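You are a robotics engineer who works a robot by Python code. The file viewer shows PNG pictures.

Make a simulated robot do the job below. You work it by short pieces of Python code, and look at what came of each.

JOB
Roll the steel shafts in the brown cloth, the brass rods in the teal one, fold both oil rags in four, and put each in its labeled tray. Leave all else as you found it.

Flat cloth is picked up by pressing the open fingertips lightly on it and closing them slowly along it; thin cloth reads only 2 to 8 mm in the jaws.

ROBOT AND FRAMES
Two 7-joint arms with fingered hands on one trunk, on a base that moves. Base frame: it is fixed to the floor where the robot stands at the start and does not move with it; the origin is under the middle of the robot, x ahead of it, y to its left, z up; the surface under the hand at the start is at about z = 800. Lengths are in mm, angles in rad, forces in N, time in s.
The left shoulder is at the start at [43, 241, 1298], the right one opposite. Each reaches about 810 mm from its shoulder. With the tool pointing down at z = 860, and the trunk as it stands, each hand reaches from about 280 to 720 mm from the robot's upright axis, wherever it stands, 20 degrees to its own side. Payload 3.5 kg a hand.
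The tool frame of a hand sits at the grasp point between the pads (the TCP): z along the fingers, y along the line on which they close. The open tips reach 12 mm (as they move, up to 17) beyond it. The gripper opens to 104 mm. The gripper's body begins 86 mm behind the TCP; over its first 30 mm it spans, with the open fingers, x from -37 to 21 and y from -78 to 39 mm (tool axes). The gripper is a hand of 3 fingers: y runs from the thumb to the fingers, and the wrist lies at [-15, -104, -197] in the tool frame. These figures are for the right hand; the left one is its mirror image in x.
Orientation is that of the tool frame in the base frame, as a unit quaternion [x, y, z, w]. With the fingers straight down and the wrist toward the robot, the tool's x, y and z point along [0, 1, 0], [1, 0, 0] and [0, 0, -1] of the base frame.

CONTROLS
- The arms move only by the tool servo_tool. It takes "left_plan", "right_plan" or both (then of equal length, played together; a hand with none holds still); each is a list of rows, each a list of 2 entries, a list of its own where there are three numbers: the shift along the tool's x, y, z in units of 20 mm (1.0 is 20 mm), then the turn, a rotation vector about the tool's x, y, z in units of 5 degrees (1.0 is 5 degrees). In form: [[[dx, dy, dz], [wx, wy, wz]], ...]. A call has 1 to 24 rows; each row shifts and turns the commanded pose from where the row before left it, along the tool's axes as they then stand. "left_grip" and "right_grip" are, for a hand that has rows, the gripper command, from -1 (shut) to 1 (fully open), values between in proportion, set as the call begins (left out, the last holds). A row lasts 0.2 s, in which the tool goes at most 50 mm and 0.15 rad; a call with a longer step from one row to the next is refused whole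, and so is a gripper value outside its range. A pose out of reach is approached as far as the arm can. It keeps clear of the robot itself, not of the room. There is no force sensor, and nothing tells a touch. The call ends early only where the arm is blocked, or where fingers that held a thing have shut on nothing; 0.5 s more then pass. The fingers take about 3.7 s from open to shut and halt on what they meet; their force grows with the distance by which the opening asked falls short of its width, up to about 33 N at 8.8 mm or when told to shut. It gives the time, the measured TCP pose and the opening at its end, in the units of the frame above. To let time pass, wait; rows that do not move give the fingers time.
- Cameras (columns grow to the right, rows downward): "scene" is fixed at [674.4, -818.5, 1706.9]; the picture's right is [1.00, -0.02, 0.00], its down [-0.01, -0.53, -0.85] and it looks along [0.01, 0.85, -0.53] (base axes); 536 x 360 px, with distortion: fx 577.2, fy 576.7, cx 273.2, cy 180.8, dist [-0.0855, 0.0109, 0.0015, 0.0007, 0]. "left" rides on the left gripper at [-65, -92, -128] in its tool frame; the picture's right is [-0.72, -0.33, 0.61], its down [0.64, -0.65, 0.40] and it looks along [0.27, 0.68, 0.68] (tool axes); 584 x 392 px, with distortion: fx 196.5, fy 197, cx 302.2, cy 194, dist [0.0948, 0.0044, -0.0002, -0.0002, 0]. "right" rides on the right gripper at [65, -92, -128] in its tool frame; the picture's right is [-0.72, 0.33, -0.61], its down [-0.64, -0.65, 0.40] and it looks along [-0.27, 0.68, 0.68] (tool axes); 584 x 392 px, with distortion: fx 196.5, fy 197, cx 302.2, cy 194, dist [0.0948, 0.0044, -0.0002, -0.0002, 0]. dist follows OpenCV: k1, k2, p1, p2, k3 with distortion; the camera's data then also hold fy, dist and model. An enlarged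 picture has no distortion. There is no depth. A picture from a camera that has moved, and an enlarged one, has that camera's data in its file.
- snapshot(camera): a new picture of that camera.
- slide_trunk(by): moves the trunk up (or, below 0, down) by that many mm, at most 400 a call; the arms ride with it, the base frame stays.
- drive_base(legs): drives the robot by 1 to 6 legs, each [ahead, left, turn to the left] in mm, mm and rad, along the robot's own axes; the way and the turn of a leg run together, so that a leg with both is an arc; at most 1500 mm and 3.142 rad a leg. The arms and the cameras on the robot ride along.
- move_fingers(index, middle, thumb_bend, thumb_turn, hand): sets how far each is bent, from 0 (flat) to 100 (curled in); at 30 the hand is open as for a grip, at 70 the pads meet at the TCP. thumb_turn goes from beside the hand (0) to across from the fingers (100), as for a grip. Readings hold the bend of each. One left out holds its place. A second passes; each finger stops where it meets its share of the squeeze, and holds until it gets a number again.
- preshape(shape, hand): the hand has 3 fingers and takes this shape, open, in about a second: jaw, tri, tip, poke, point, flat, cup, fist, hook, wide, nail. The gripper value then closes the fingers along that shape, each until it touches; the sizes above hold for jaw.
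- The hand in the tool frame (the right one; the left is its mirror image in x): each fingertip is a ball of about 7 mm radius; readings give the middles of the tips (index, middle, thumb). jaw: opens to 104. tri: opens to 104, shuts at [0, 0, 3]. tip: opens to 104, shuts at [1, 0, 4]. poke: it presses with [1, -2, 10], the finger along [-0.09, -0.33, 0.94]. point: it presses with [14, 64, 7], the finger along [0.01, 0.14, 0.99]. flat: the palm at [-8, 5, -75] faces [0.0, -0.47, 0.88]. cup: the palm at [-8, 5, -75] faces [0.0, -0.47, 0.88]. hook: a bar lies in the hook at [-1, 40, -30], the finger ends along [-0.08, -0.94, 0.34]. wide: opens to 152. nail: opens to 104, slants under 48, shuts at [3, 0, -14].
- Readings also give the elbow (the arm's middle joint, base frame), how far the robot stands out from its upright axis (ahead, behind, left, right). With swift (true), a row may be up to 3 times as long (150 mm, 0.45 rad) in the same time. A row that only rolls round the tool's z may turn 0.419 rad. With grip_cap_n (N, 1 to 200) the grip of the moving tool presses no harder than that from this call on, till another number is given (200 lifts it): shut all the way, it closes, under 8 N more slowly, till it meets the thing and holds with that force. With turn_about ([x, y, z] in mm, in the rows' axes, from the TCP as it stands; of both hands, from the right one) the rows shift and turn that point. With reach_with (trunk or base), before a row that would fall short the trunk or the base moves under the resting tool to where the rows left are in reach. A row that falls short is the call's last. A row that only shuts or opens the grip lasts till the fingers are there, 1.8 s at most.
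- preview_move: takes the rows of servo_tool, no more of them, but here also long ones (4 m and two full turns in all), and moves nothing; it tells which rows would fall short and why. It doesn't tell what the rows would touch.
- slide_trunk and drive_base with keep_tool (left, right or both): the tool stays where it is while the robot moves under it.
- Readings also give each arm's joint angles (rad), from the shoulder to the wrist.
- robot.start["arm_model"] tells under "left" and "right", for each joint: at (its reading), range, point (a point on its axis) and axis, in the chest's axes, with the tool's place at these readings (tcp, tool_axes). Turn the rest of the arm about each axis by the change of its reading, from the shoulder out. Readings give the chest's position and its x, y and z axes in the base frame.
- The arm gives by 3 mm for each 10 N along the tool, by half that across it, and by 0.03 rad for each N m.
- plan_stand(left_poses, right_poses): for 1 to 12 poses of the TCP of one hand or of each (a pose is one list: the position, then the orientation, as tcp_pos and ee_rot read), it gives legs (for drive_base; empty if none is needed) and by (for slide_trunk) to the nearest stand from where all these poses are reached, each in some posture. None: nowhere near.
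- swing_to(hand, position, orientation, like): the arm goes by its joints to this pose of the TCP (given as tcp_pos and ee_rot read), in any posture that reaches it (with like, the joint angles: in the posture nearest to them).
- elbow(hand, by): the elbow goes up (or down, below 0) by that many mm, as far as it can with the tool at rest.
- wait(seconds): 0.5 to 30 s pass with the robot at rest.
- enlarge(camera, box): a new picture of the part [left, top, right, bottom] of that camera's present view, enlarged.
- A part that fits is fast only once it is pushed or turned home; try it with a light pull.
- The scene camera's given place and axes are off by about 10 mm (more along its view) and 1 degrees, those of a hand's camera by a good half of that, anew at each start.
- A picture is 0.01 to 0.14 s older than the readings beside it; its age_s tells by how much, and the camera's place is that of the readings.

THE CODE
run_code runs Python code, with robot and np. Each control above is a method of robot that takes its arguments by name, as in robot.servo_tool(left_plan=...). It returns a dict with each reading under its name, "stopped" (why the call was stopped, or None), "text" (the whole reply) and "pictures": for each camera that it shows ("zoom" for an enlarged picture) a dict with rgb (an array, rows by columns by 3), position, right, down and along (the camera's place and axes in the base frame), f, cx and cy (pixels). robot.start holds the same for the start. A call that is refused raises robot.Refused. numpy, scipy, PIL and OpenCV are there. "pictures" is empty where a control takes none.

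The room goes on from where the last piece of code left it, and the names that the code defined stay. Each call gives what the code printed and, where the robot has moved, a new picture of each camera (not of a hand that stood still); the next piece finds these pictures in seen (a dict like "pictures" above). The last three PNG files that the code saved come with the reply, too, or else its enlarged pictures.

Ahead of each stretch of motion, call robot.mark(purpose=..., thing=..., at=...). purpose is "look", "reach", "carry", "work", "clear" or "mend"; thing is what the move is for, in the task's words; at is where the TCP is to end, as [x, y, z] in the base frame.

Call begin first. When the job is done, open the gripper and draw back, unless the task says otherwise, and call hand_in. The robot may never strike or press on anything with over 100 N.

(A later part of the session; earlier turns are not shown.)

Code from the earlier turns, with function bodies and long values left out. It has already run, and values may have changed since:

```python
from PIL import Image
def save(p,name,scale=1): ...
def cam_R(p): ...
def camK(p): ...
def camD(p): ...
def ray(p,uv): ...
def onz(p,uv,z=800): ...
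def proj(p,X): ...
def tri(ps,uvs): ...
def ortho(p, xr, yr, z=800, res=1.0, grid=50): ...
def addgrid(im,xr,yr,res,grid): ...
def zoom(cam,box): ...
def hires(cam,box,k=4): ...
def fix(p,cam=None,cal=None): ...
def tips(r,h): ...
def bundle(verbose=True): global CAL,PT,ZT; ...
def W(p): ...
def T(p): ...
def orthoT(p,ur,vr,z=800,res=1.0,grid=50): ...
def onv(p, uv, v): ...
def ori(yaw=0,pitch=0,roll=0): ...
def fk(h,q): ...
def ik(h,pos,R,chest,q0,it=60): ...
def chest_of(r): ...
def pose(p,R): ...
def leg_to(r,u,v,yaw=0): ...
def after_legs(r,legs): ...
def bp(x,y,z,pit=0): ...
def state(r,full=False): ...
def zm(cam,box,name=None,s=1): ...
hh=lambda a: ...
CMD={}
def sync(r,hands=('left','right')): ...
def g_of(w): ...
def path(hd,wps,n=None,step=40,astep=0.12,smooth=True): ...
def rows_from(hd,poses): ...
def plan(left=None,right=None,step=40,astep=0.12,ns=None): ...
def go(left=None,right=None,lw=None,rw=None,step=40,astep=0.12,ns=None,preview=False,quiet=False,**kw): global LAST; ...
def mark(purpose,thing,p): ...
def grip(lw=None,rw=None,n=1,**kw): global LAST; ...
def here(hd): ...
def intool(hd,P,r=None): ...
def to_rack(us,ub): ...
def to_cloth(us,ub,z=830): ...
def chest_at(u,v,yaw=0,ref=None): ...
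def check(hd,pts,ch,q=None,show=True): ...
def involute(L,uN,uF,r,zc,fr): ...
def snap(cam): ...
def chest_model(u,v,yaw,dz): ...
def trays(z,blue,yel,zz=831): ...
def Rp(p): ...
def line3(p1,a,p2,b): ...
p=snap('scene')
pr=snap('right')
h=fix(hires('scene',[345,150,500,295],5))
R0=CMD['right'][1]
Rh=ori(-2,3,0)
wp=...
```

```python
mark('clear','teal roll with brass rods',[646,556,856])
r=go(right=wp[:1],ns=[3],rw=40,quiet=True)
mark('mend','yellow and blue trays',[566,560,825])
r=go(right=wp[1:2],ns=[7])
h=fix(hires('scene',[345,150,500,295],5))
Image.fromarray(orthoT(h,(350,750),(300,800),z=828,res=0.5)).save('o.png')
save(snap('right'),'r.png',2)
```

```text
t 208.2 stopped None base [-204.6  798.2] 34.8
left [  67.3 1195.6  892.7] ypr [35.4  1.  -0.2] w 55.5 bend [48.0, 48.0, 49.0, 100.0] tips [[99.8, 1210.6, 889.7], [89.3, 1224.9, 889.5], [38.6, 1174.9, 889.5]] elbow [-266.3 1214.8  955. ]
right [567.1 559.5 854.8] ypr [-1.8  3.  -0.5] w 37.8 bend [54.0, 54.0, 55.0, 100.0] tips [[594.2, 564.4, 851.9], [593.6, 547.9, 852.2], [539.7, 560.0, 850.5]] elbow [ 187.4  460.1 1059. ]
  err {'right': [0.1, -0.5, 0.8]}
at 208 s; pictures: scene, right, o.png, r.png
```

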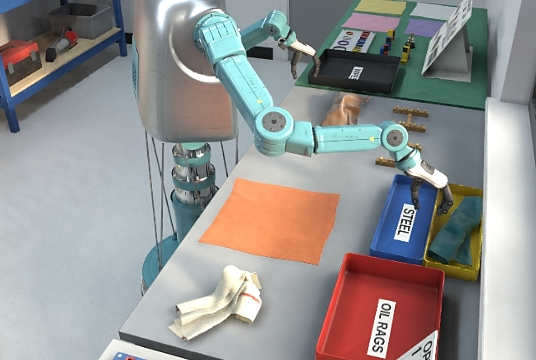

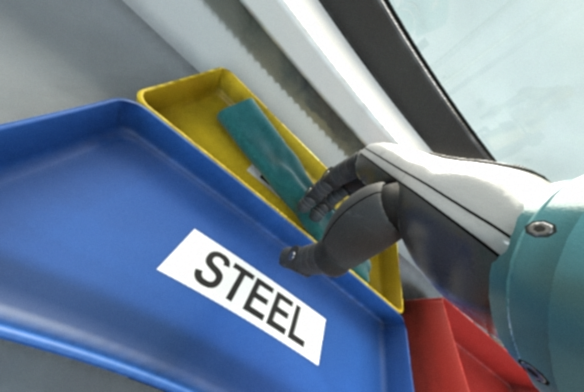

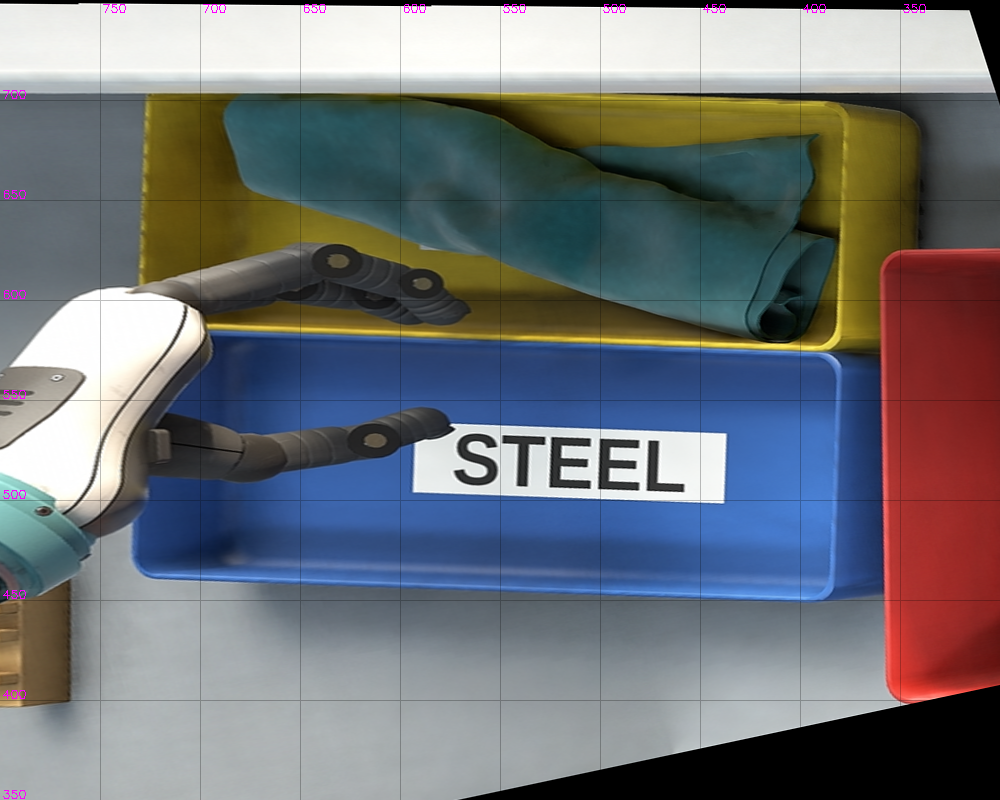

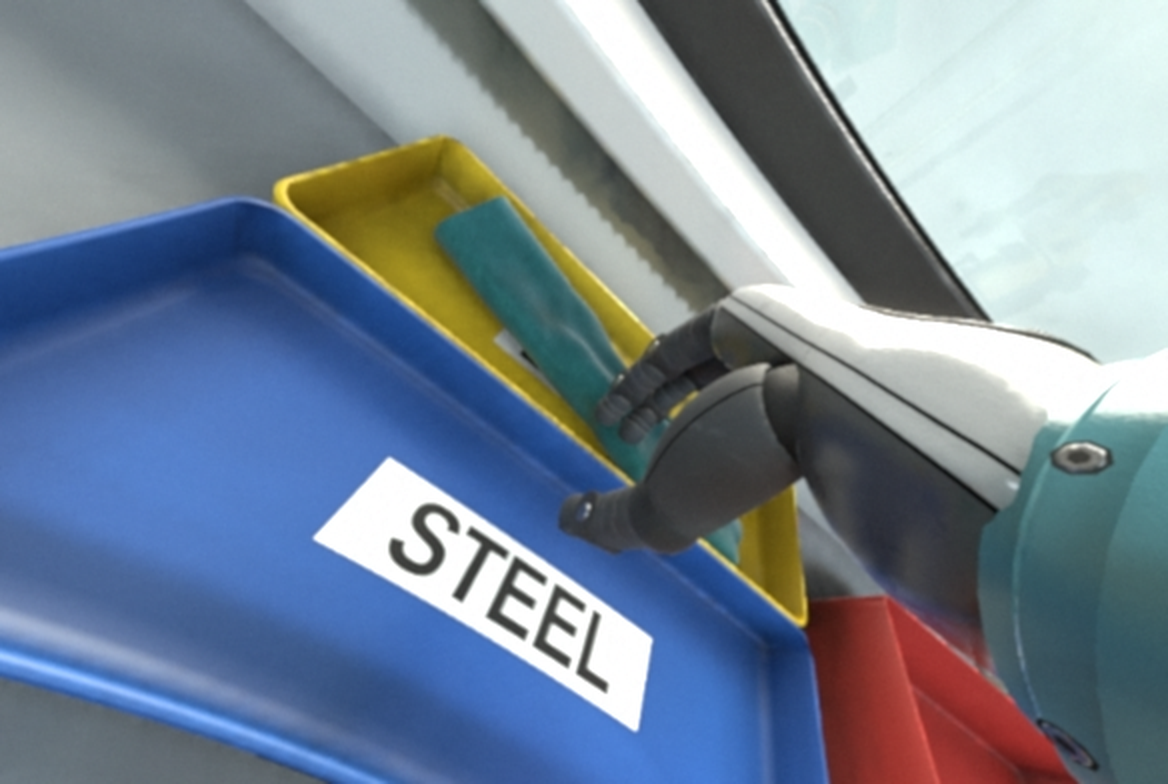

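```python
mark('mend','yellow and blue trays',[496,560,825])
r=go(right=[(np.array([567,560,825.]),Rh),(np.array([496,560,825.]),ori(0,3,0))],ns=[3,9])
h=fix(hires('scene',[335,150,500,295],5))
Image.fromarray(orthoT(h,(330,730),(300,800),z=832,res=0.5)).save('o.png')
save(snap('right'),'r.png',2)
```

```text
t 211.3 stopped None base [-204.6  798.2] 34.8
left [  67.3 1195.7  892.6] ypr [35.4  1.  -0.1] w 55.5 bend [48.0, 48.0, 49.0, 100.0] tips [[99.9, 1210.7, 889.5], [89.3, 1225.1, 889.4], [38.6, 1175.1, 889.4]] elbow [-266.3 1214.8  956. ]
right [496.3 559.5 825.7] ypr [ 0.1  2.9 -0.4] w 38.1 bend [55.0, 55.0, 55.0, 100.0] tips [[523.2, 565.3, 822.8], [523.7, 547.7, 823.1], [468.8, 559.0, 821.4]] elbow [ 140.   413.2 1067. ]
  err {'right': [0.3, -0.5, 0.7]}
at 211 s; pictures: scene, right, o.png, r.png
```

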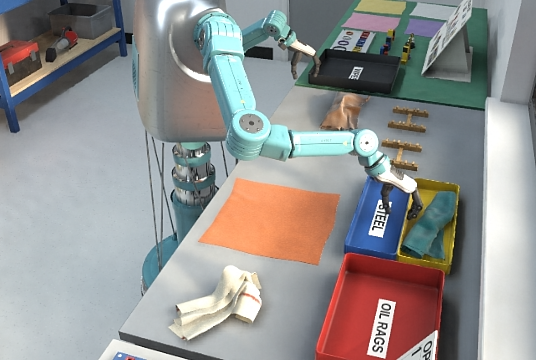

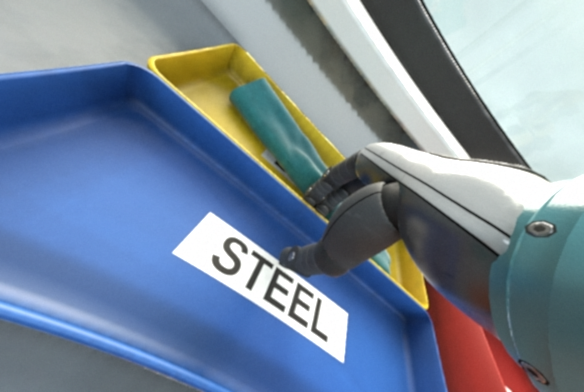

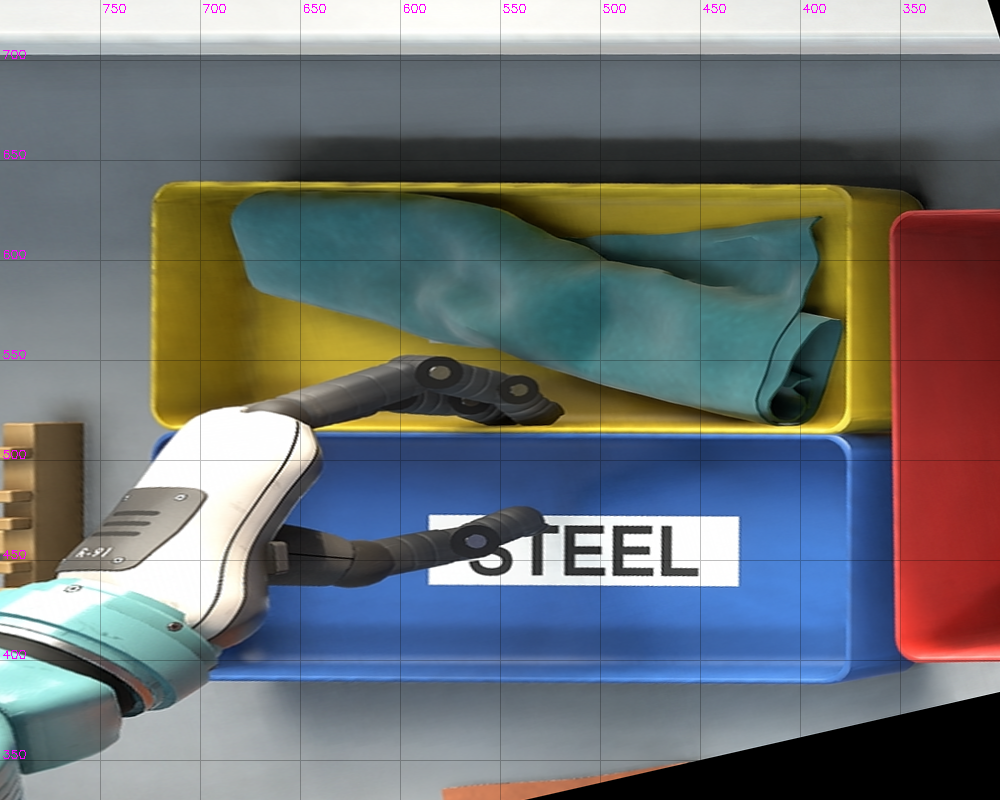

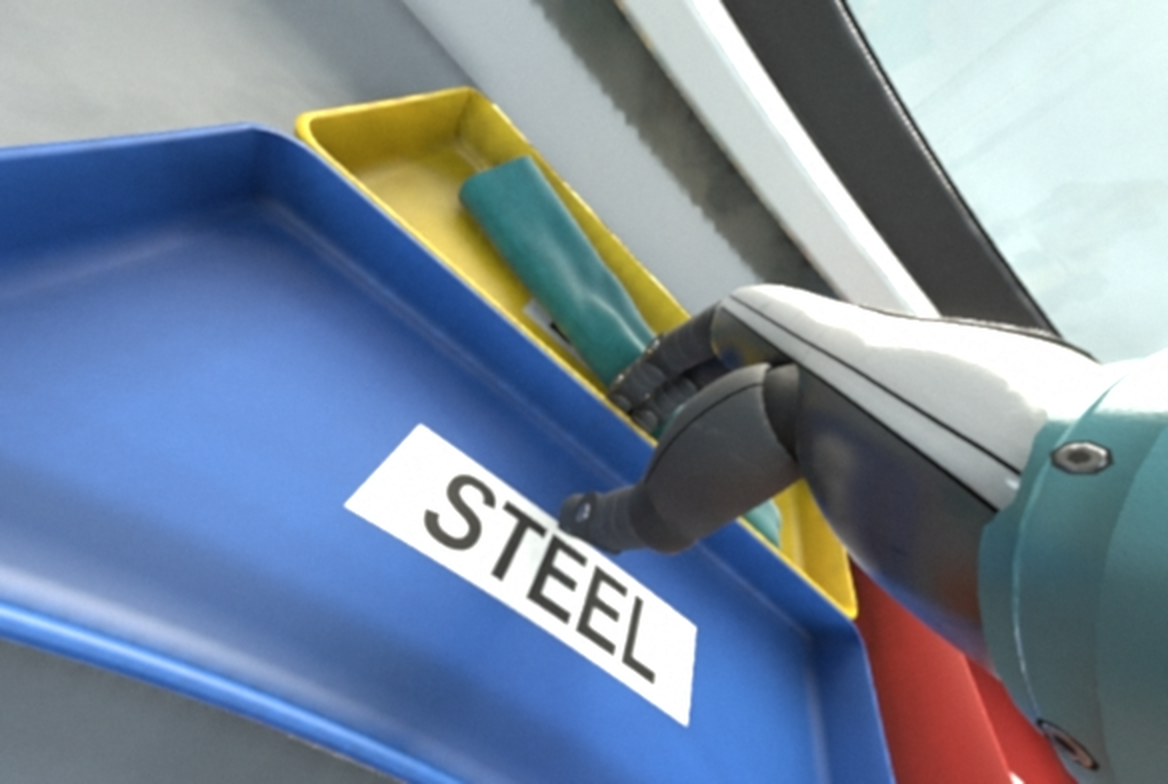

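```python
zr=fix(zm('right',[215,60,345,210],'z1.png',2))
zs=fix(zm('scene',[390,175,470,270],'z2.png',2))
ims=[]
for z in (820,826,832):
    a=orthoT(zr,(500,650),(500,720),z=z,res=0.5); b=orthoT(zs,(500,650),(500,720),z=z,res=0.5)
    ims.append(np.hstack([a,b]))
Image.fromarray(np.vstack(ims)).save('o.png')
print(T(zr['position']),T(zs['position']))
```

```text
[388.9 628.1 951.9] [ 556.8 -678.8 1702.3]
at 211 s; pictures: z1.png, z2.png, o.png
```

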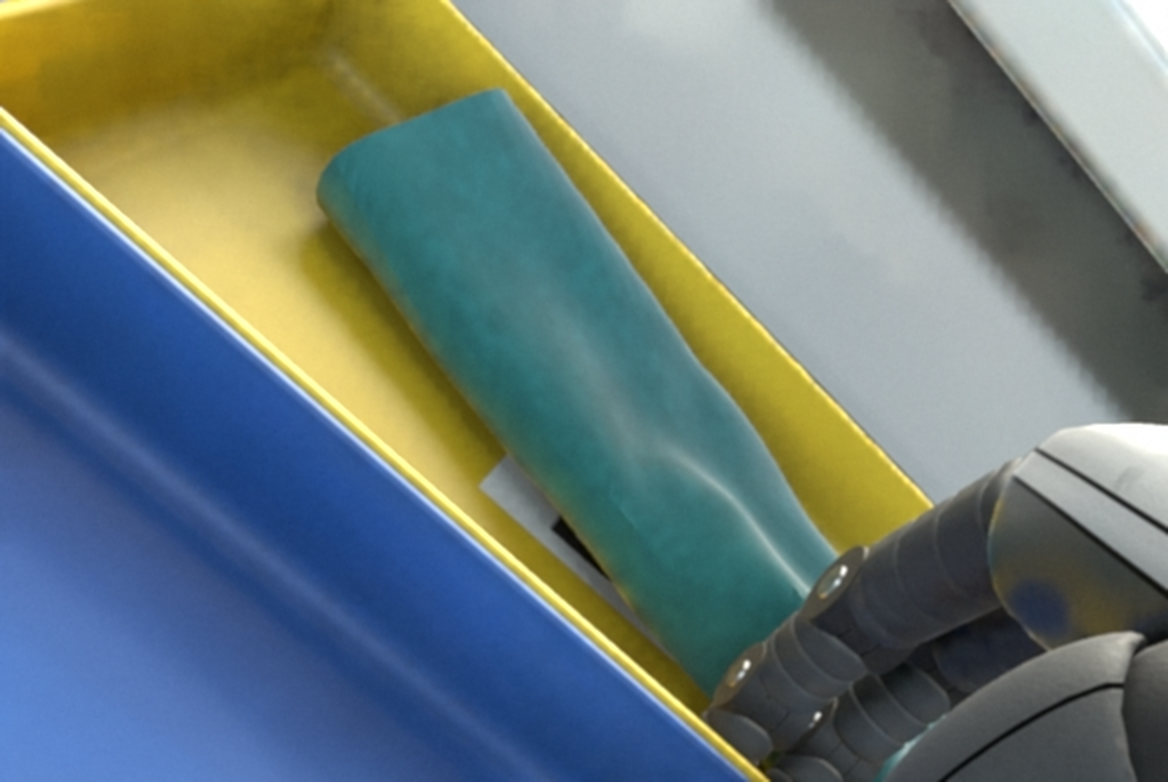

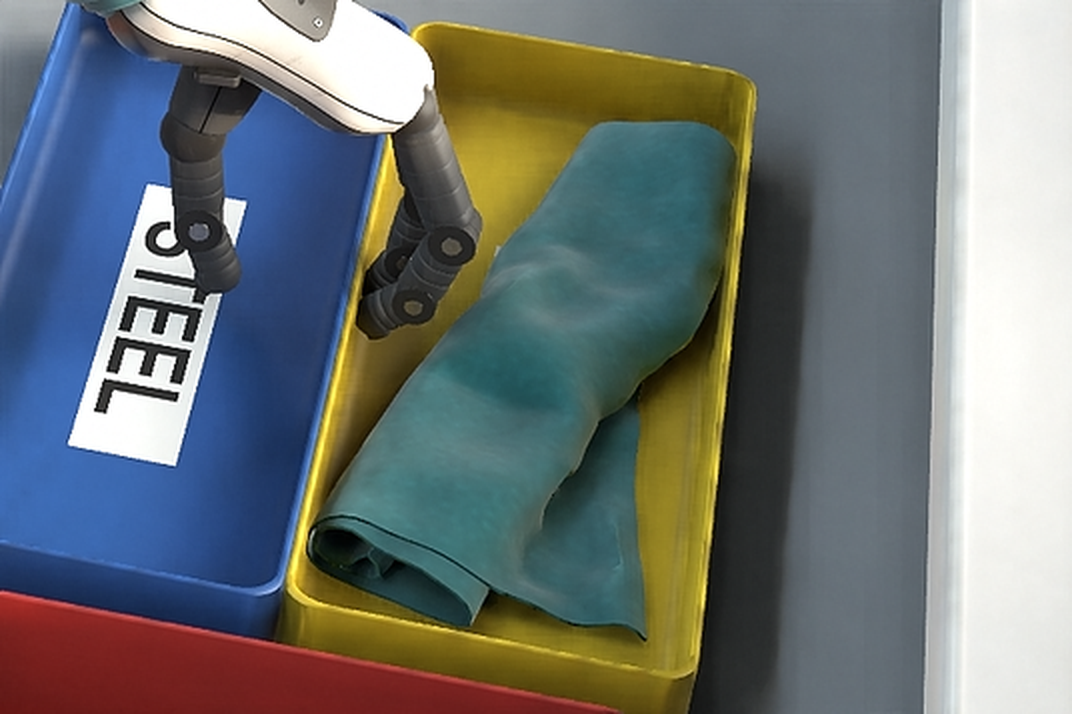

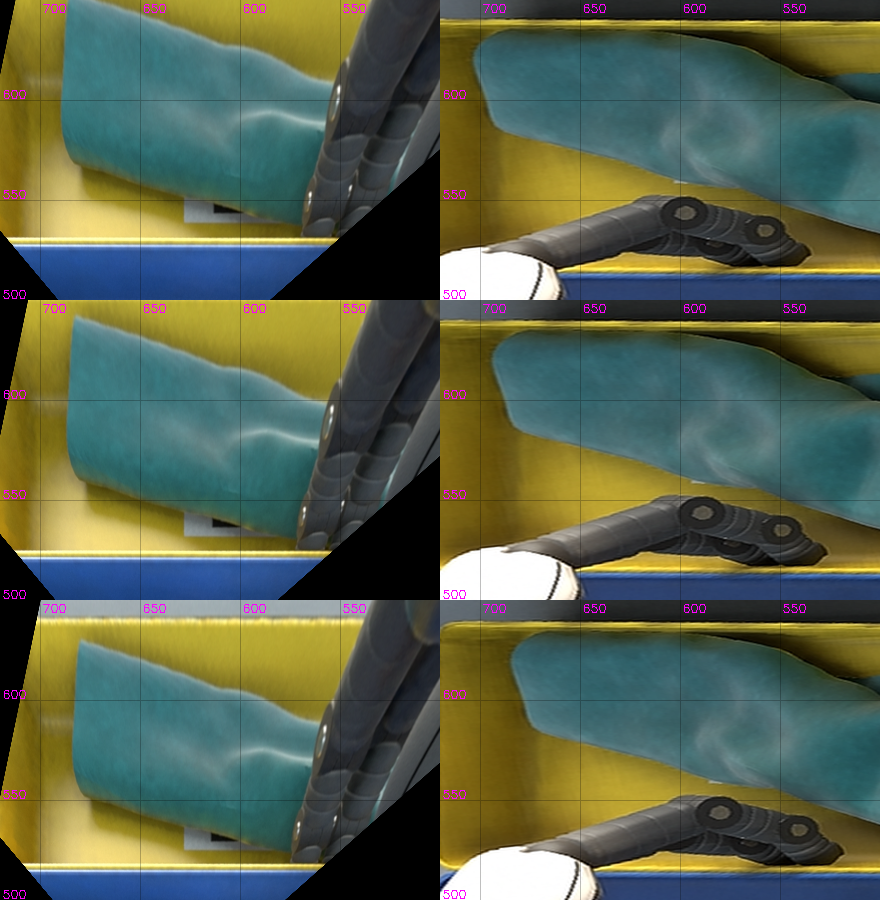

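```python
mark('mend','teal roll with brass rods',[620,575,858])
Rs_=ori(-8,3,0)
r=go(right=[(np.array([499,560,851.]),ori(0,3,0)),(np.array([622,574,858.]),Rs_)],ns=[2,5],quiet=True)
r=robot.move_fingers(hand='right',index=92,middle=92,thumb_bend=50); LAST=r; state(r,True)
save(snap('right'),'r.png',2)
zs=fix(zm('scene',[385,140,495,270],'z2.png',2))
```

```text
t 214.4 stopped None base [-204.6  798.2] 34.8
left [  67.3 1195.6  892.7] ypr [35.4  1.  -0.1] w 55.5 bend [48.0, 48.0, 49.0, 100.0] tips [[99.8, 1210.6, 889.6], [89.3, 1224.9, 889.5], [38.6, 1174.9, 889.5]] elbow [-266.3 1214.8  956. ]
   q [0.511, 0.52, -0.609, 2.25, 0.232, -1.705, 0.789] [[-6.6, 35.2, 3.7], [11.2, 34.9, 3.8], [-0.2, -35.4, 2.6]]
right [621.8 573.3 858.4] ypr [-8.2  3.  -0.2] w 12.3 bend [80.0, 84.0, 58.0, 100.0] tips [[608.1, 579.6, 870.5], [602.5, 565.9, 882.1], [588.5, 577.4, 853.8]] elbow [ 230.5  525.6 1061. ]
   q [0.766, 0.911, -0.267, 0.929, 0.567, -0.965, 0.496] [[4.3, -13.8, -12.8], [-10.1, -16.8, -24.6], [-0.6, -33.7, 2.9]]
at 214 s; pictures: scene, right, r.png, z2.png
```

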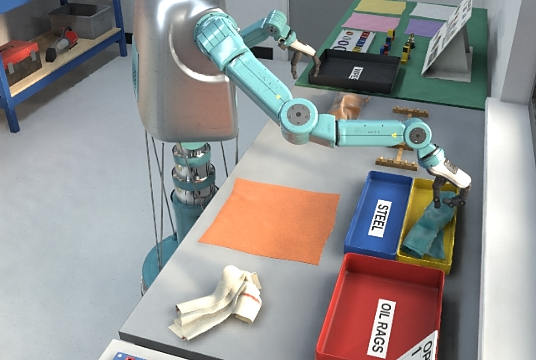

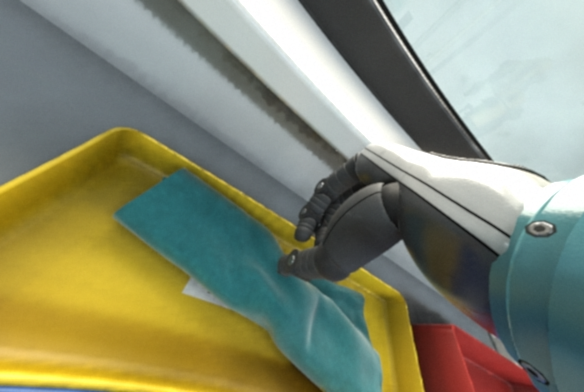

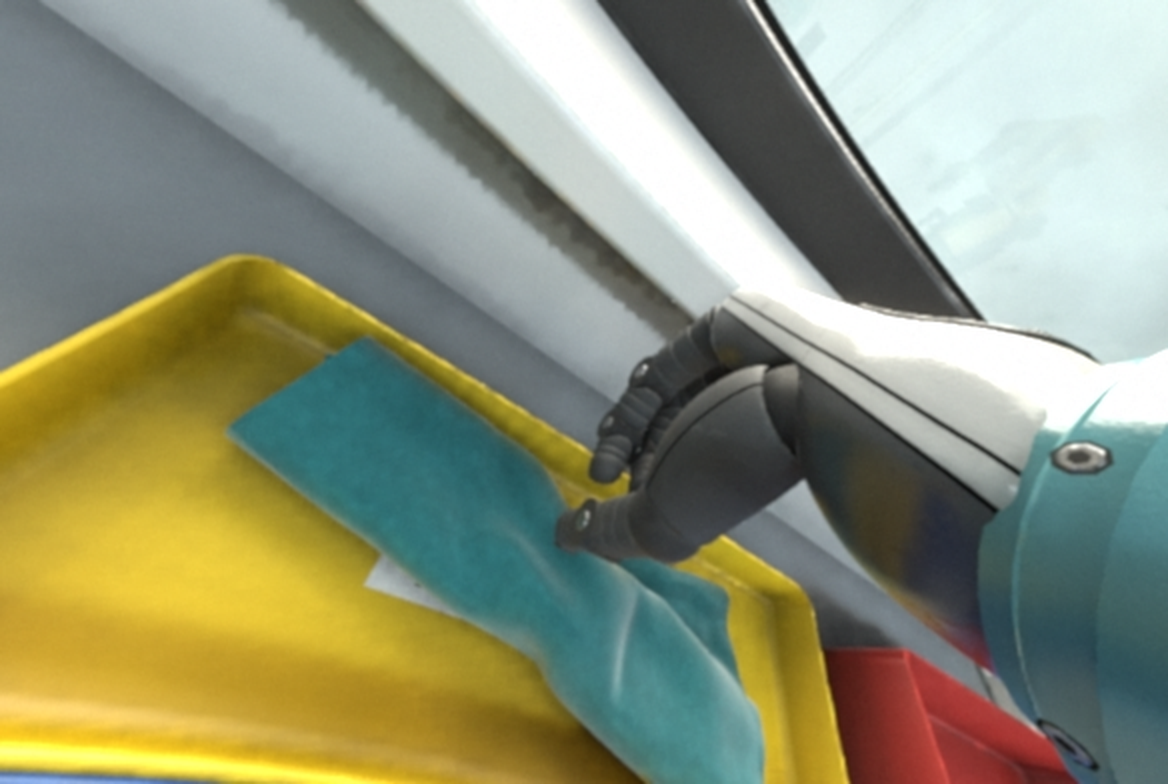

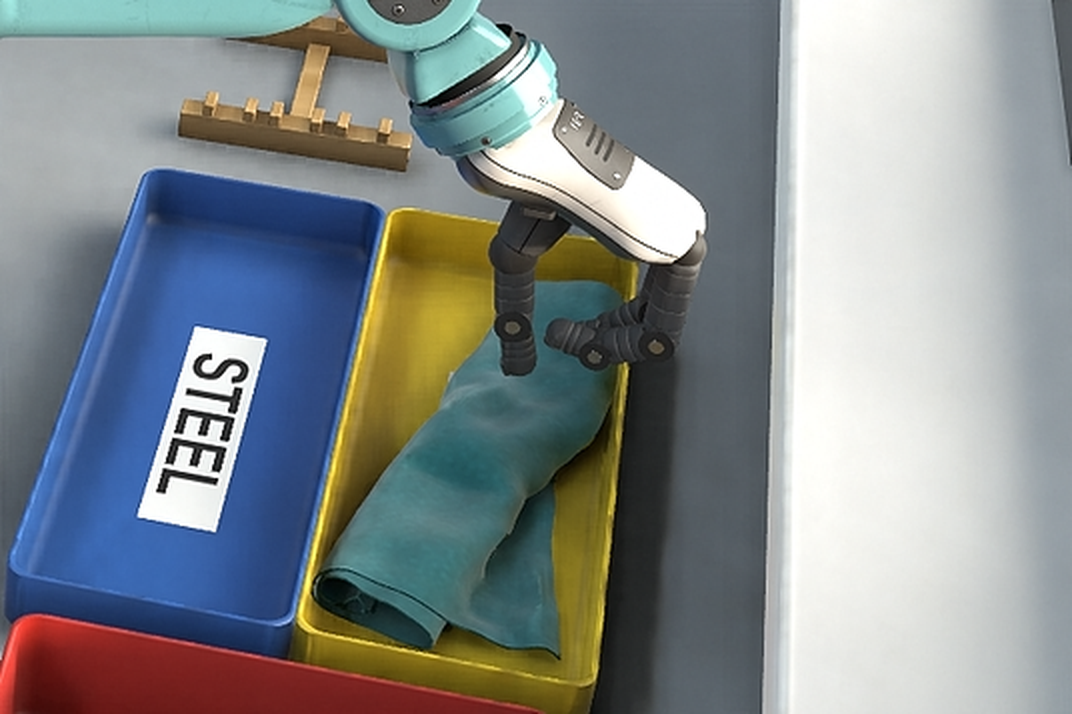

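```python
Rs_=ori(-8,6,0); toff=np.array([-0.6,-33.7,2.9])
def tcp_for(P,Rq,off): return T(W(np.array(P,float))-Rq.apply(off))
a=tcp_for([603,582,842],Rs_,toff); b=tcp_for([602,582,825],Rs_,toff); c=tcp_for([560,586,825],Rs_,toff)
mark('work','teal roll with brass rods',c)
r=go(right=[(a,Rs_),(b,Rs_)],ns=[2,3]); print(r['right_fingertips'])
r=go(right=[(c,Rs_)],ns=[7]); print(r['right_fingertips'])
save(snap('right'),'r.png',2)
zs=fix(zm('scene',[385,140,495,270],'z2.png',2))
```

```text
t 215.9 stopped None base [-204.6  798.2] 34.8
left [  66.9 1195.7  892.8] ypr [35.4  1.  -0.2] w 55.5 bend [48.0, 48.0, 49.0, 100.0] tips [[99.5, 1210.7, 889.8], [88.9, 1225.0, 889.6], [38.2, 1175.0, 889.6]] elbow [-266.3 1214.8  956. ]
right [635.  577.4 834.8] ypr [-8.1  5.9 -0.3] w 31.2 bend [90.0, 92.0, 43.0, 100.0] tips [[615.8, 584.2, 871.4], [615.6, 569.8, 876.1], [602.1, 581.5, 828.5]] elbow [ 234.8  543.9 1054. ]
  err {'right': [0.1, -0.6, 3.4]}
[[3.9, -16.1, -38.5], [-10.4, -13.8, -42.9], [-0.6, -33.7, 2.9]]
t 217.8 stopped None base [-204.6  798.2] 34.8
left [  67.3 1195.6  892.8] ypr [35.4  1.  -0.2] w 55.5 bend [48.0, 48.0, 49.0, 100.0] tips [[99.8, 1210.6, 889.8], [89.3, 1224.9, 889.6], [38.6, 1174.9, 889.6]] elbow [-266.3 1214.8  956. ]
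right [593.  581.6 831.8] ypr [-8.2  6.  -0.3] w 34.8 bend [92.0, 92.0, 43.0, 100.0] tips [[574.7, 588.2, 872.7], [573.5, 574.1, 873.1], [562.1, 584.1, 825.3]] elbow [ 202.6  499.1 1039. ]
  err {'right': [0.0, -0.4, 0.4]}
[[3.7, -14.7, -42.7], [-10.4, -13.8, -42.9], [-1.9, -31.5, 3.2]]
at 218 s; pictures: scene, right, r.png, z2.png
```

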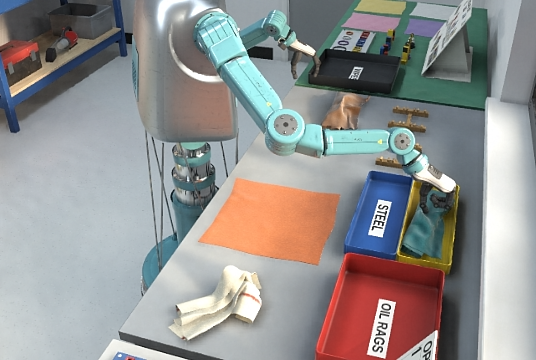

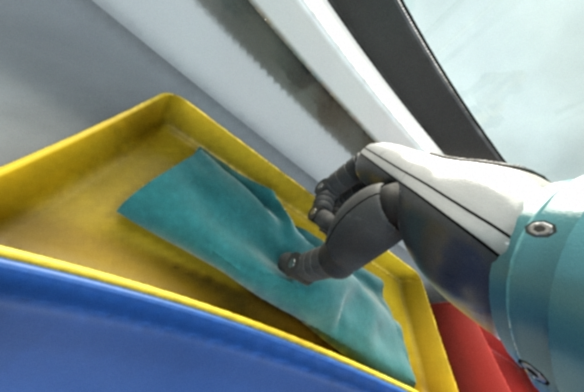

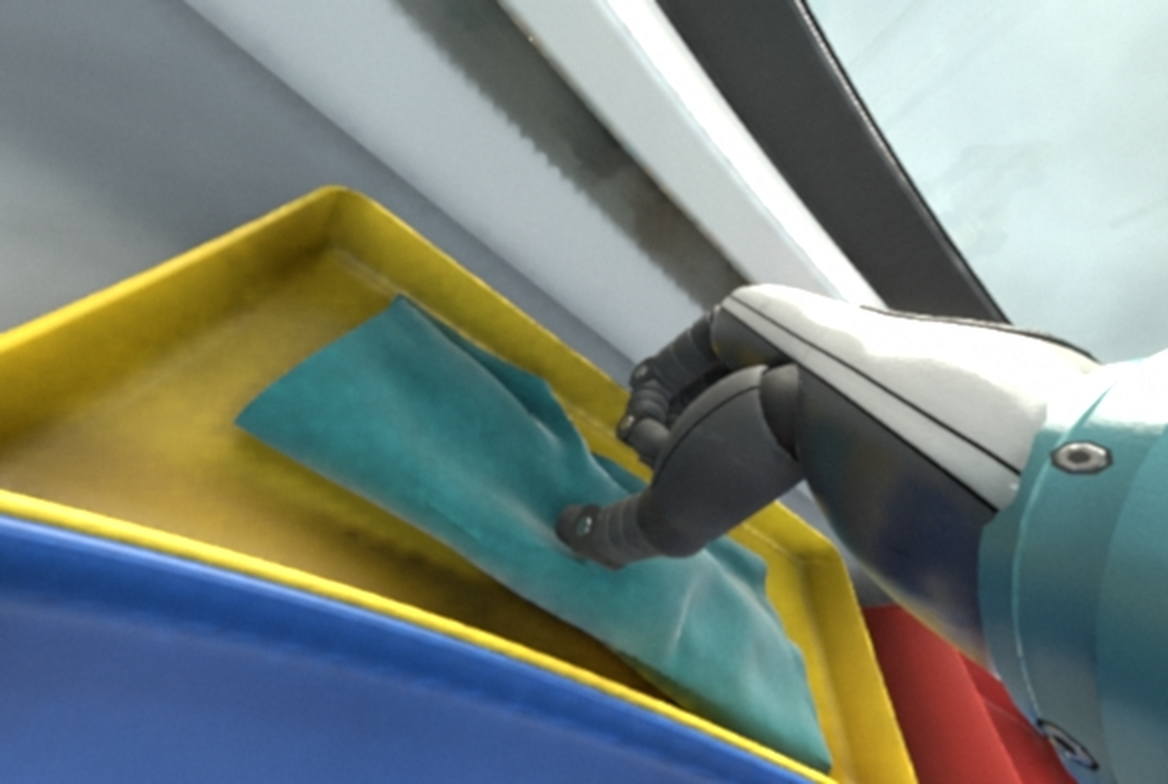

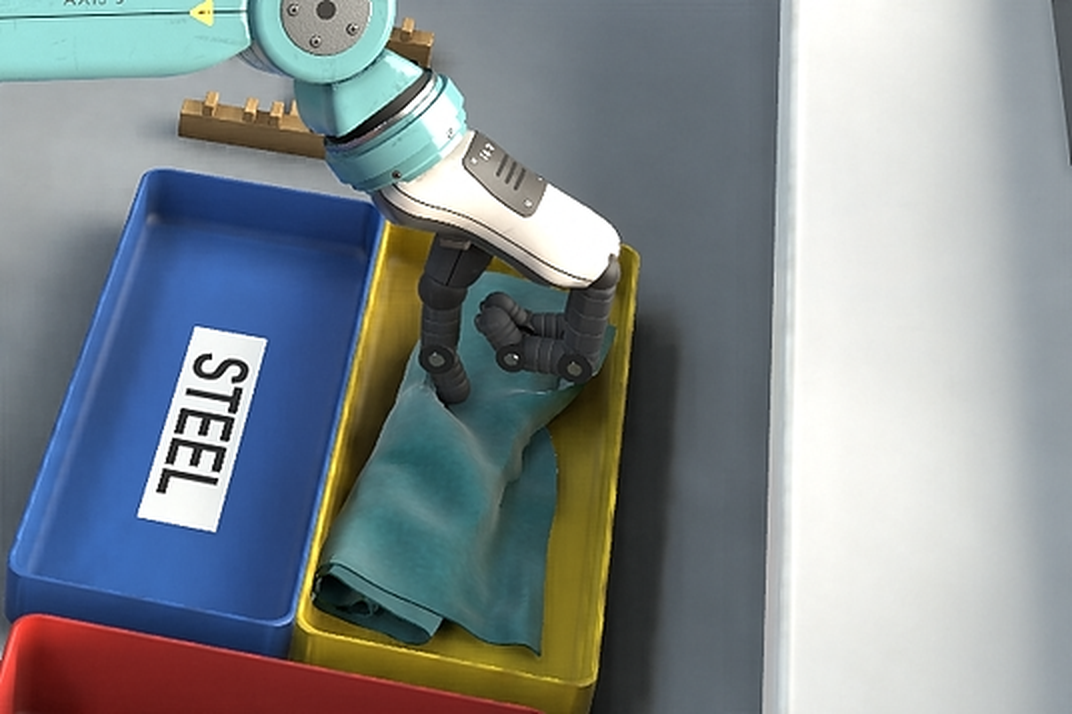

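```python
h=fix(hires('scene',[385,170,475,275],6))
pr=fix(hires('right',[100,100,430,392],2))
a=orthoT(h,(500,660),(360,740),z=818,res=0.4); b=orthoT(pr,(500,660),(360,740),z=818,res=0.4)
Image.fromarray(np.vstack([a,b])).save('o.png')
save(h,'s.png',2)
```

```text
at 218 s; pictures: o.png, s.png
```

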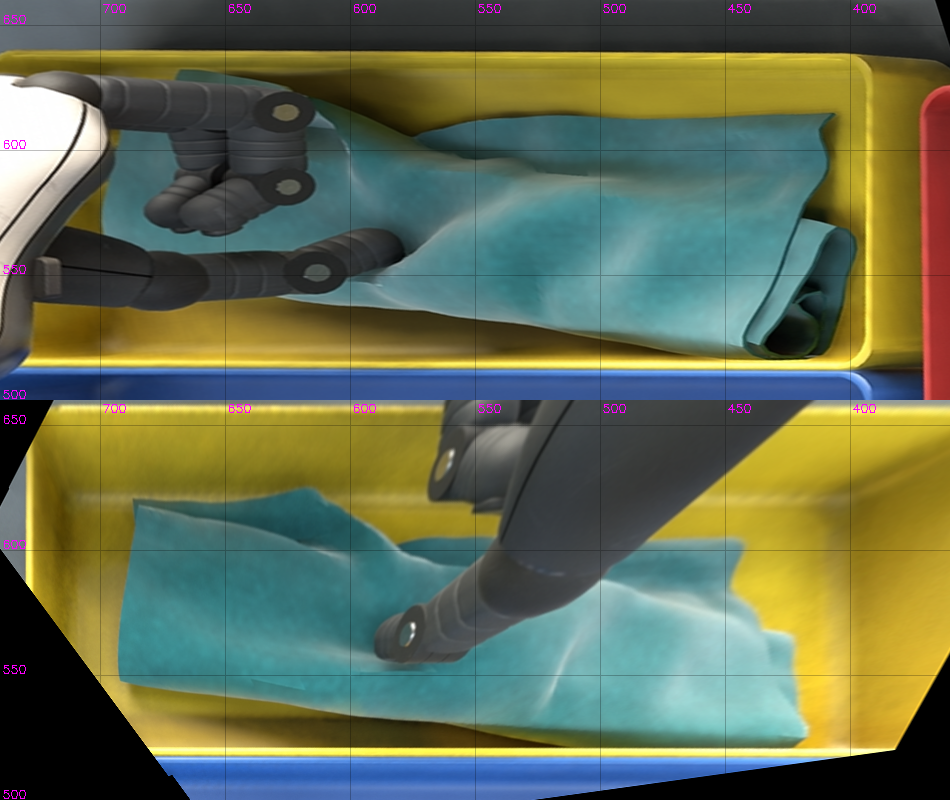

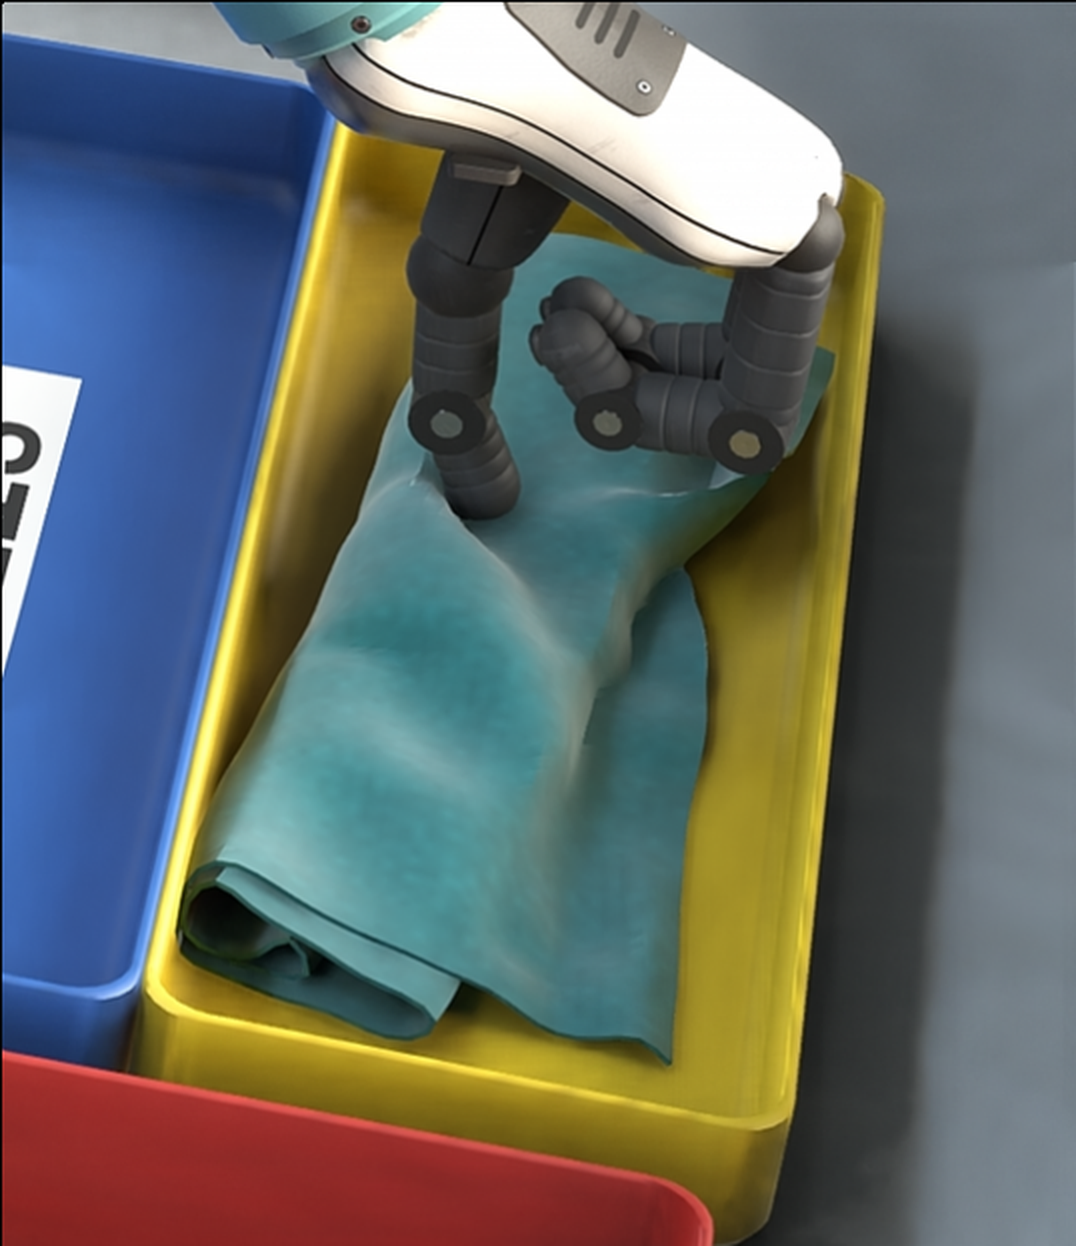

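```python
pl=snap('left'); save(pl,'l.png',2)
print(np.round(proj(p,W(np.array([[150,980,800],[150,1280,800],[320,980,800],[320,1280,800]],float)))))
zs=fix(zm('scene',[305,82,385,140],'z2.png',2))
pl2=fix(hires('left',[150,0,584,392],2))
a=orthoT(pl2,(100,340),(950,1310),z=815,res=0.4); b=orthoT(zs,(100,340),(950,1310),z=815,res=0.4)
Image.fromarray(np.vstack([a,b])).save('o.png')
```

```text
[[311. 128.]
 [331.  92.]
 [361. 135.]
 [376.  98.]]
at 218 s; pictures: l.png, z2.png, o.png
```

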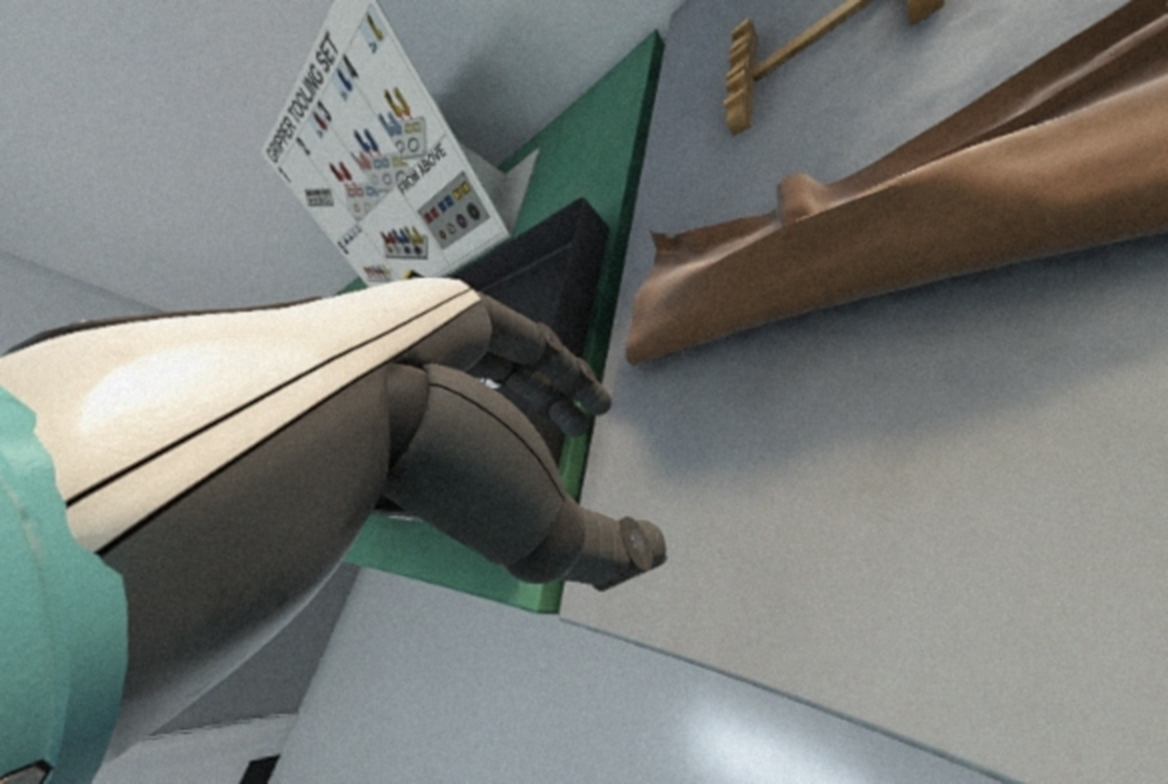

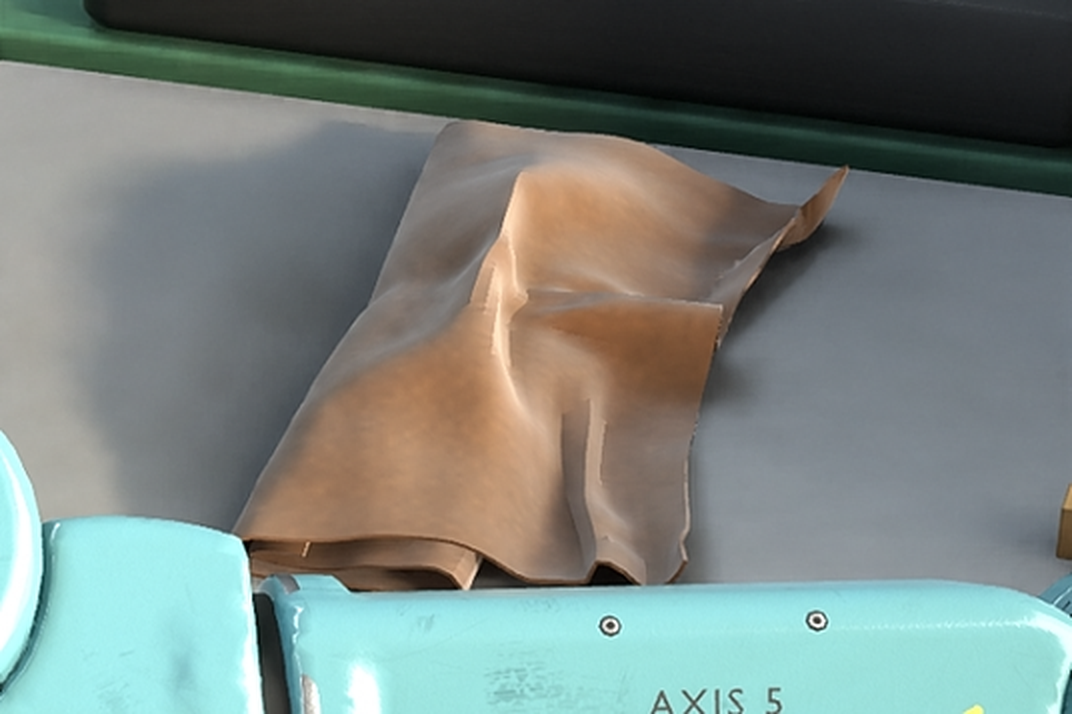

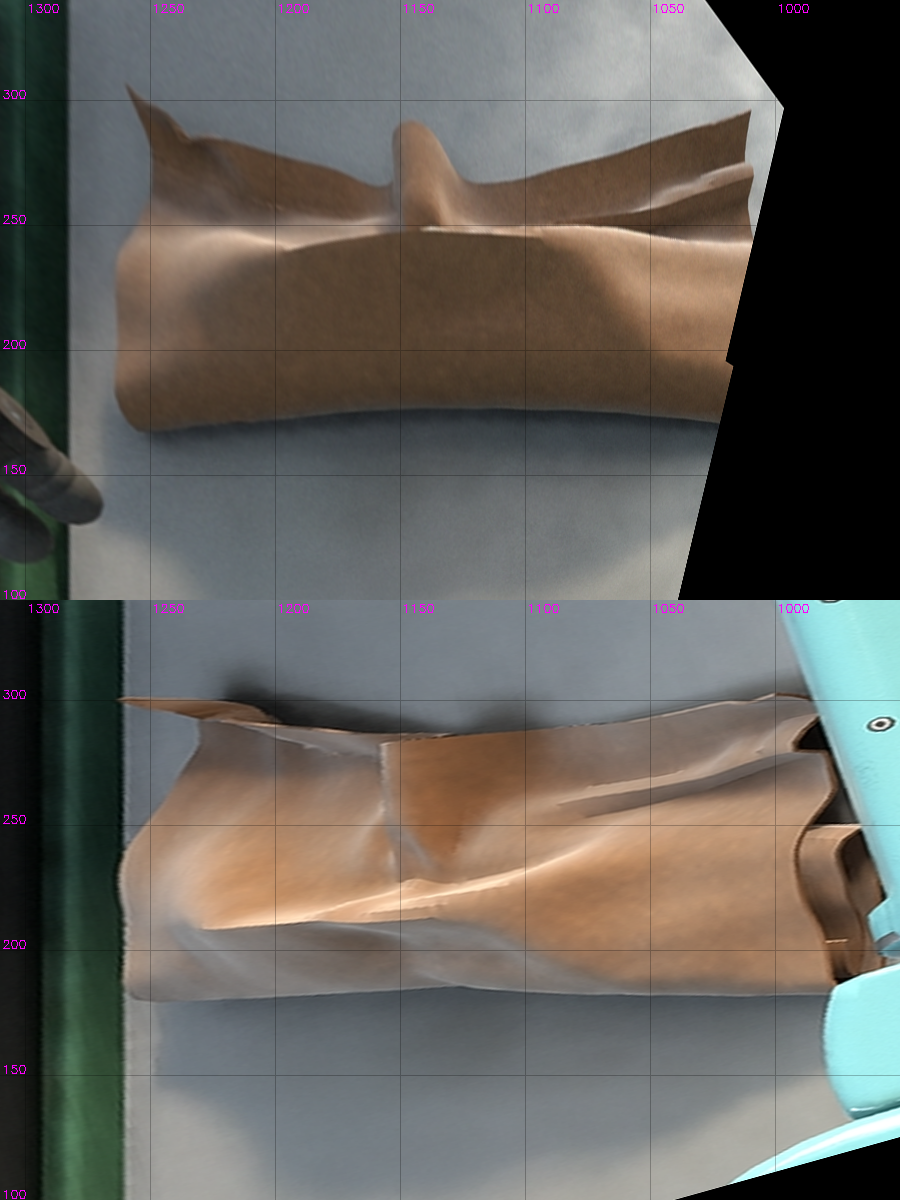

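```python
def rob2tab(a,l,z,base=None):
    (u,v),yaw=(after_legs(LAST,[])[0][:2],after_legs(LAST,[])[1]) if base is None else (base[:2],base[2])
    c,s=np.cos(np.radians(yaw)),np.sin(np.radians(yaw))
    return np.array([u+a*c-l*s,v+a*s+l*c,z])
yawb=after_legs(LAST,[])[1]
pR=rob2tab(485,-135,895); pL=rob2tab(485,135,895); print(pR,pL)
mark('clear','teal roll with brass rods',[590,584,872])
r=go(right=[(np.array([590,584,872.]),None)],ns=[2],quiet=True)
mark('reach','brown roll with steel shafts',pR)
mid=np.array([370,810,900.])
r=go(right=[(np.array([560,620,892.]),ori(-2,4,0)),(mid,ori(22,2,0))],ns=[2,7],rw=40)
zs=fix(zm('scene',[305,95,375,145],'z2.png',2))
pr=snap('right'); save(pr,'r.png',2)
h=fix(hires('scene',[385,170,475,275],6)); save(h,'s.png',1)
```

```text
[270.8 963.8 895. ] [ 116.9 1185.6  895. ]
t 220.8 stopped None base [-204.6  798.2] 34.8
left [  67.4 1195.6  892.9] ypr [35.4  1.  -0.1] w 55.5 bend [48.0, 48.0, 49.0, 100.0] tips [[99.9, 1210.6, 889.8], [89.4, 1225.0, 889.7], [38.7, 1175.0, 889.7]] elbow [-265.4 1215.2  955. ]
right [369.8 810.5 899.8] ypr [21.9  2.  -0.1] w 40.2 bend [55.0, 55.0, 54.0, 100.0] tips [[393.0, 826.2, 897.2], [398.8, 811.2, 896.7], [344.2, 799.5, 896.2]] elbow [ 187.7  499.3 1019. ]
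  err {'right': [-0.2, 0.5, -0.2]}
at 221 s; pictures: scene, right, z2.png, r.png, s.png
```

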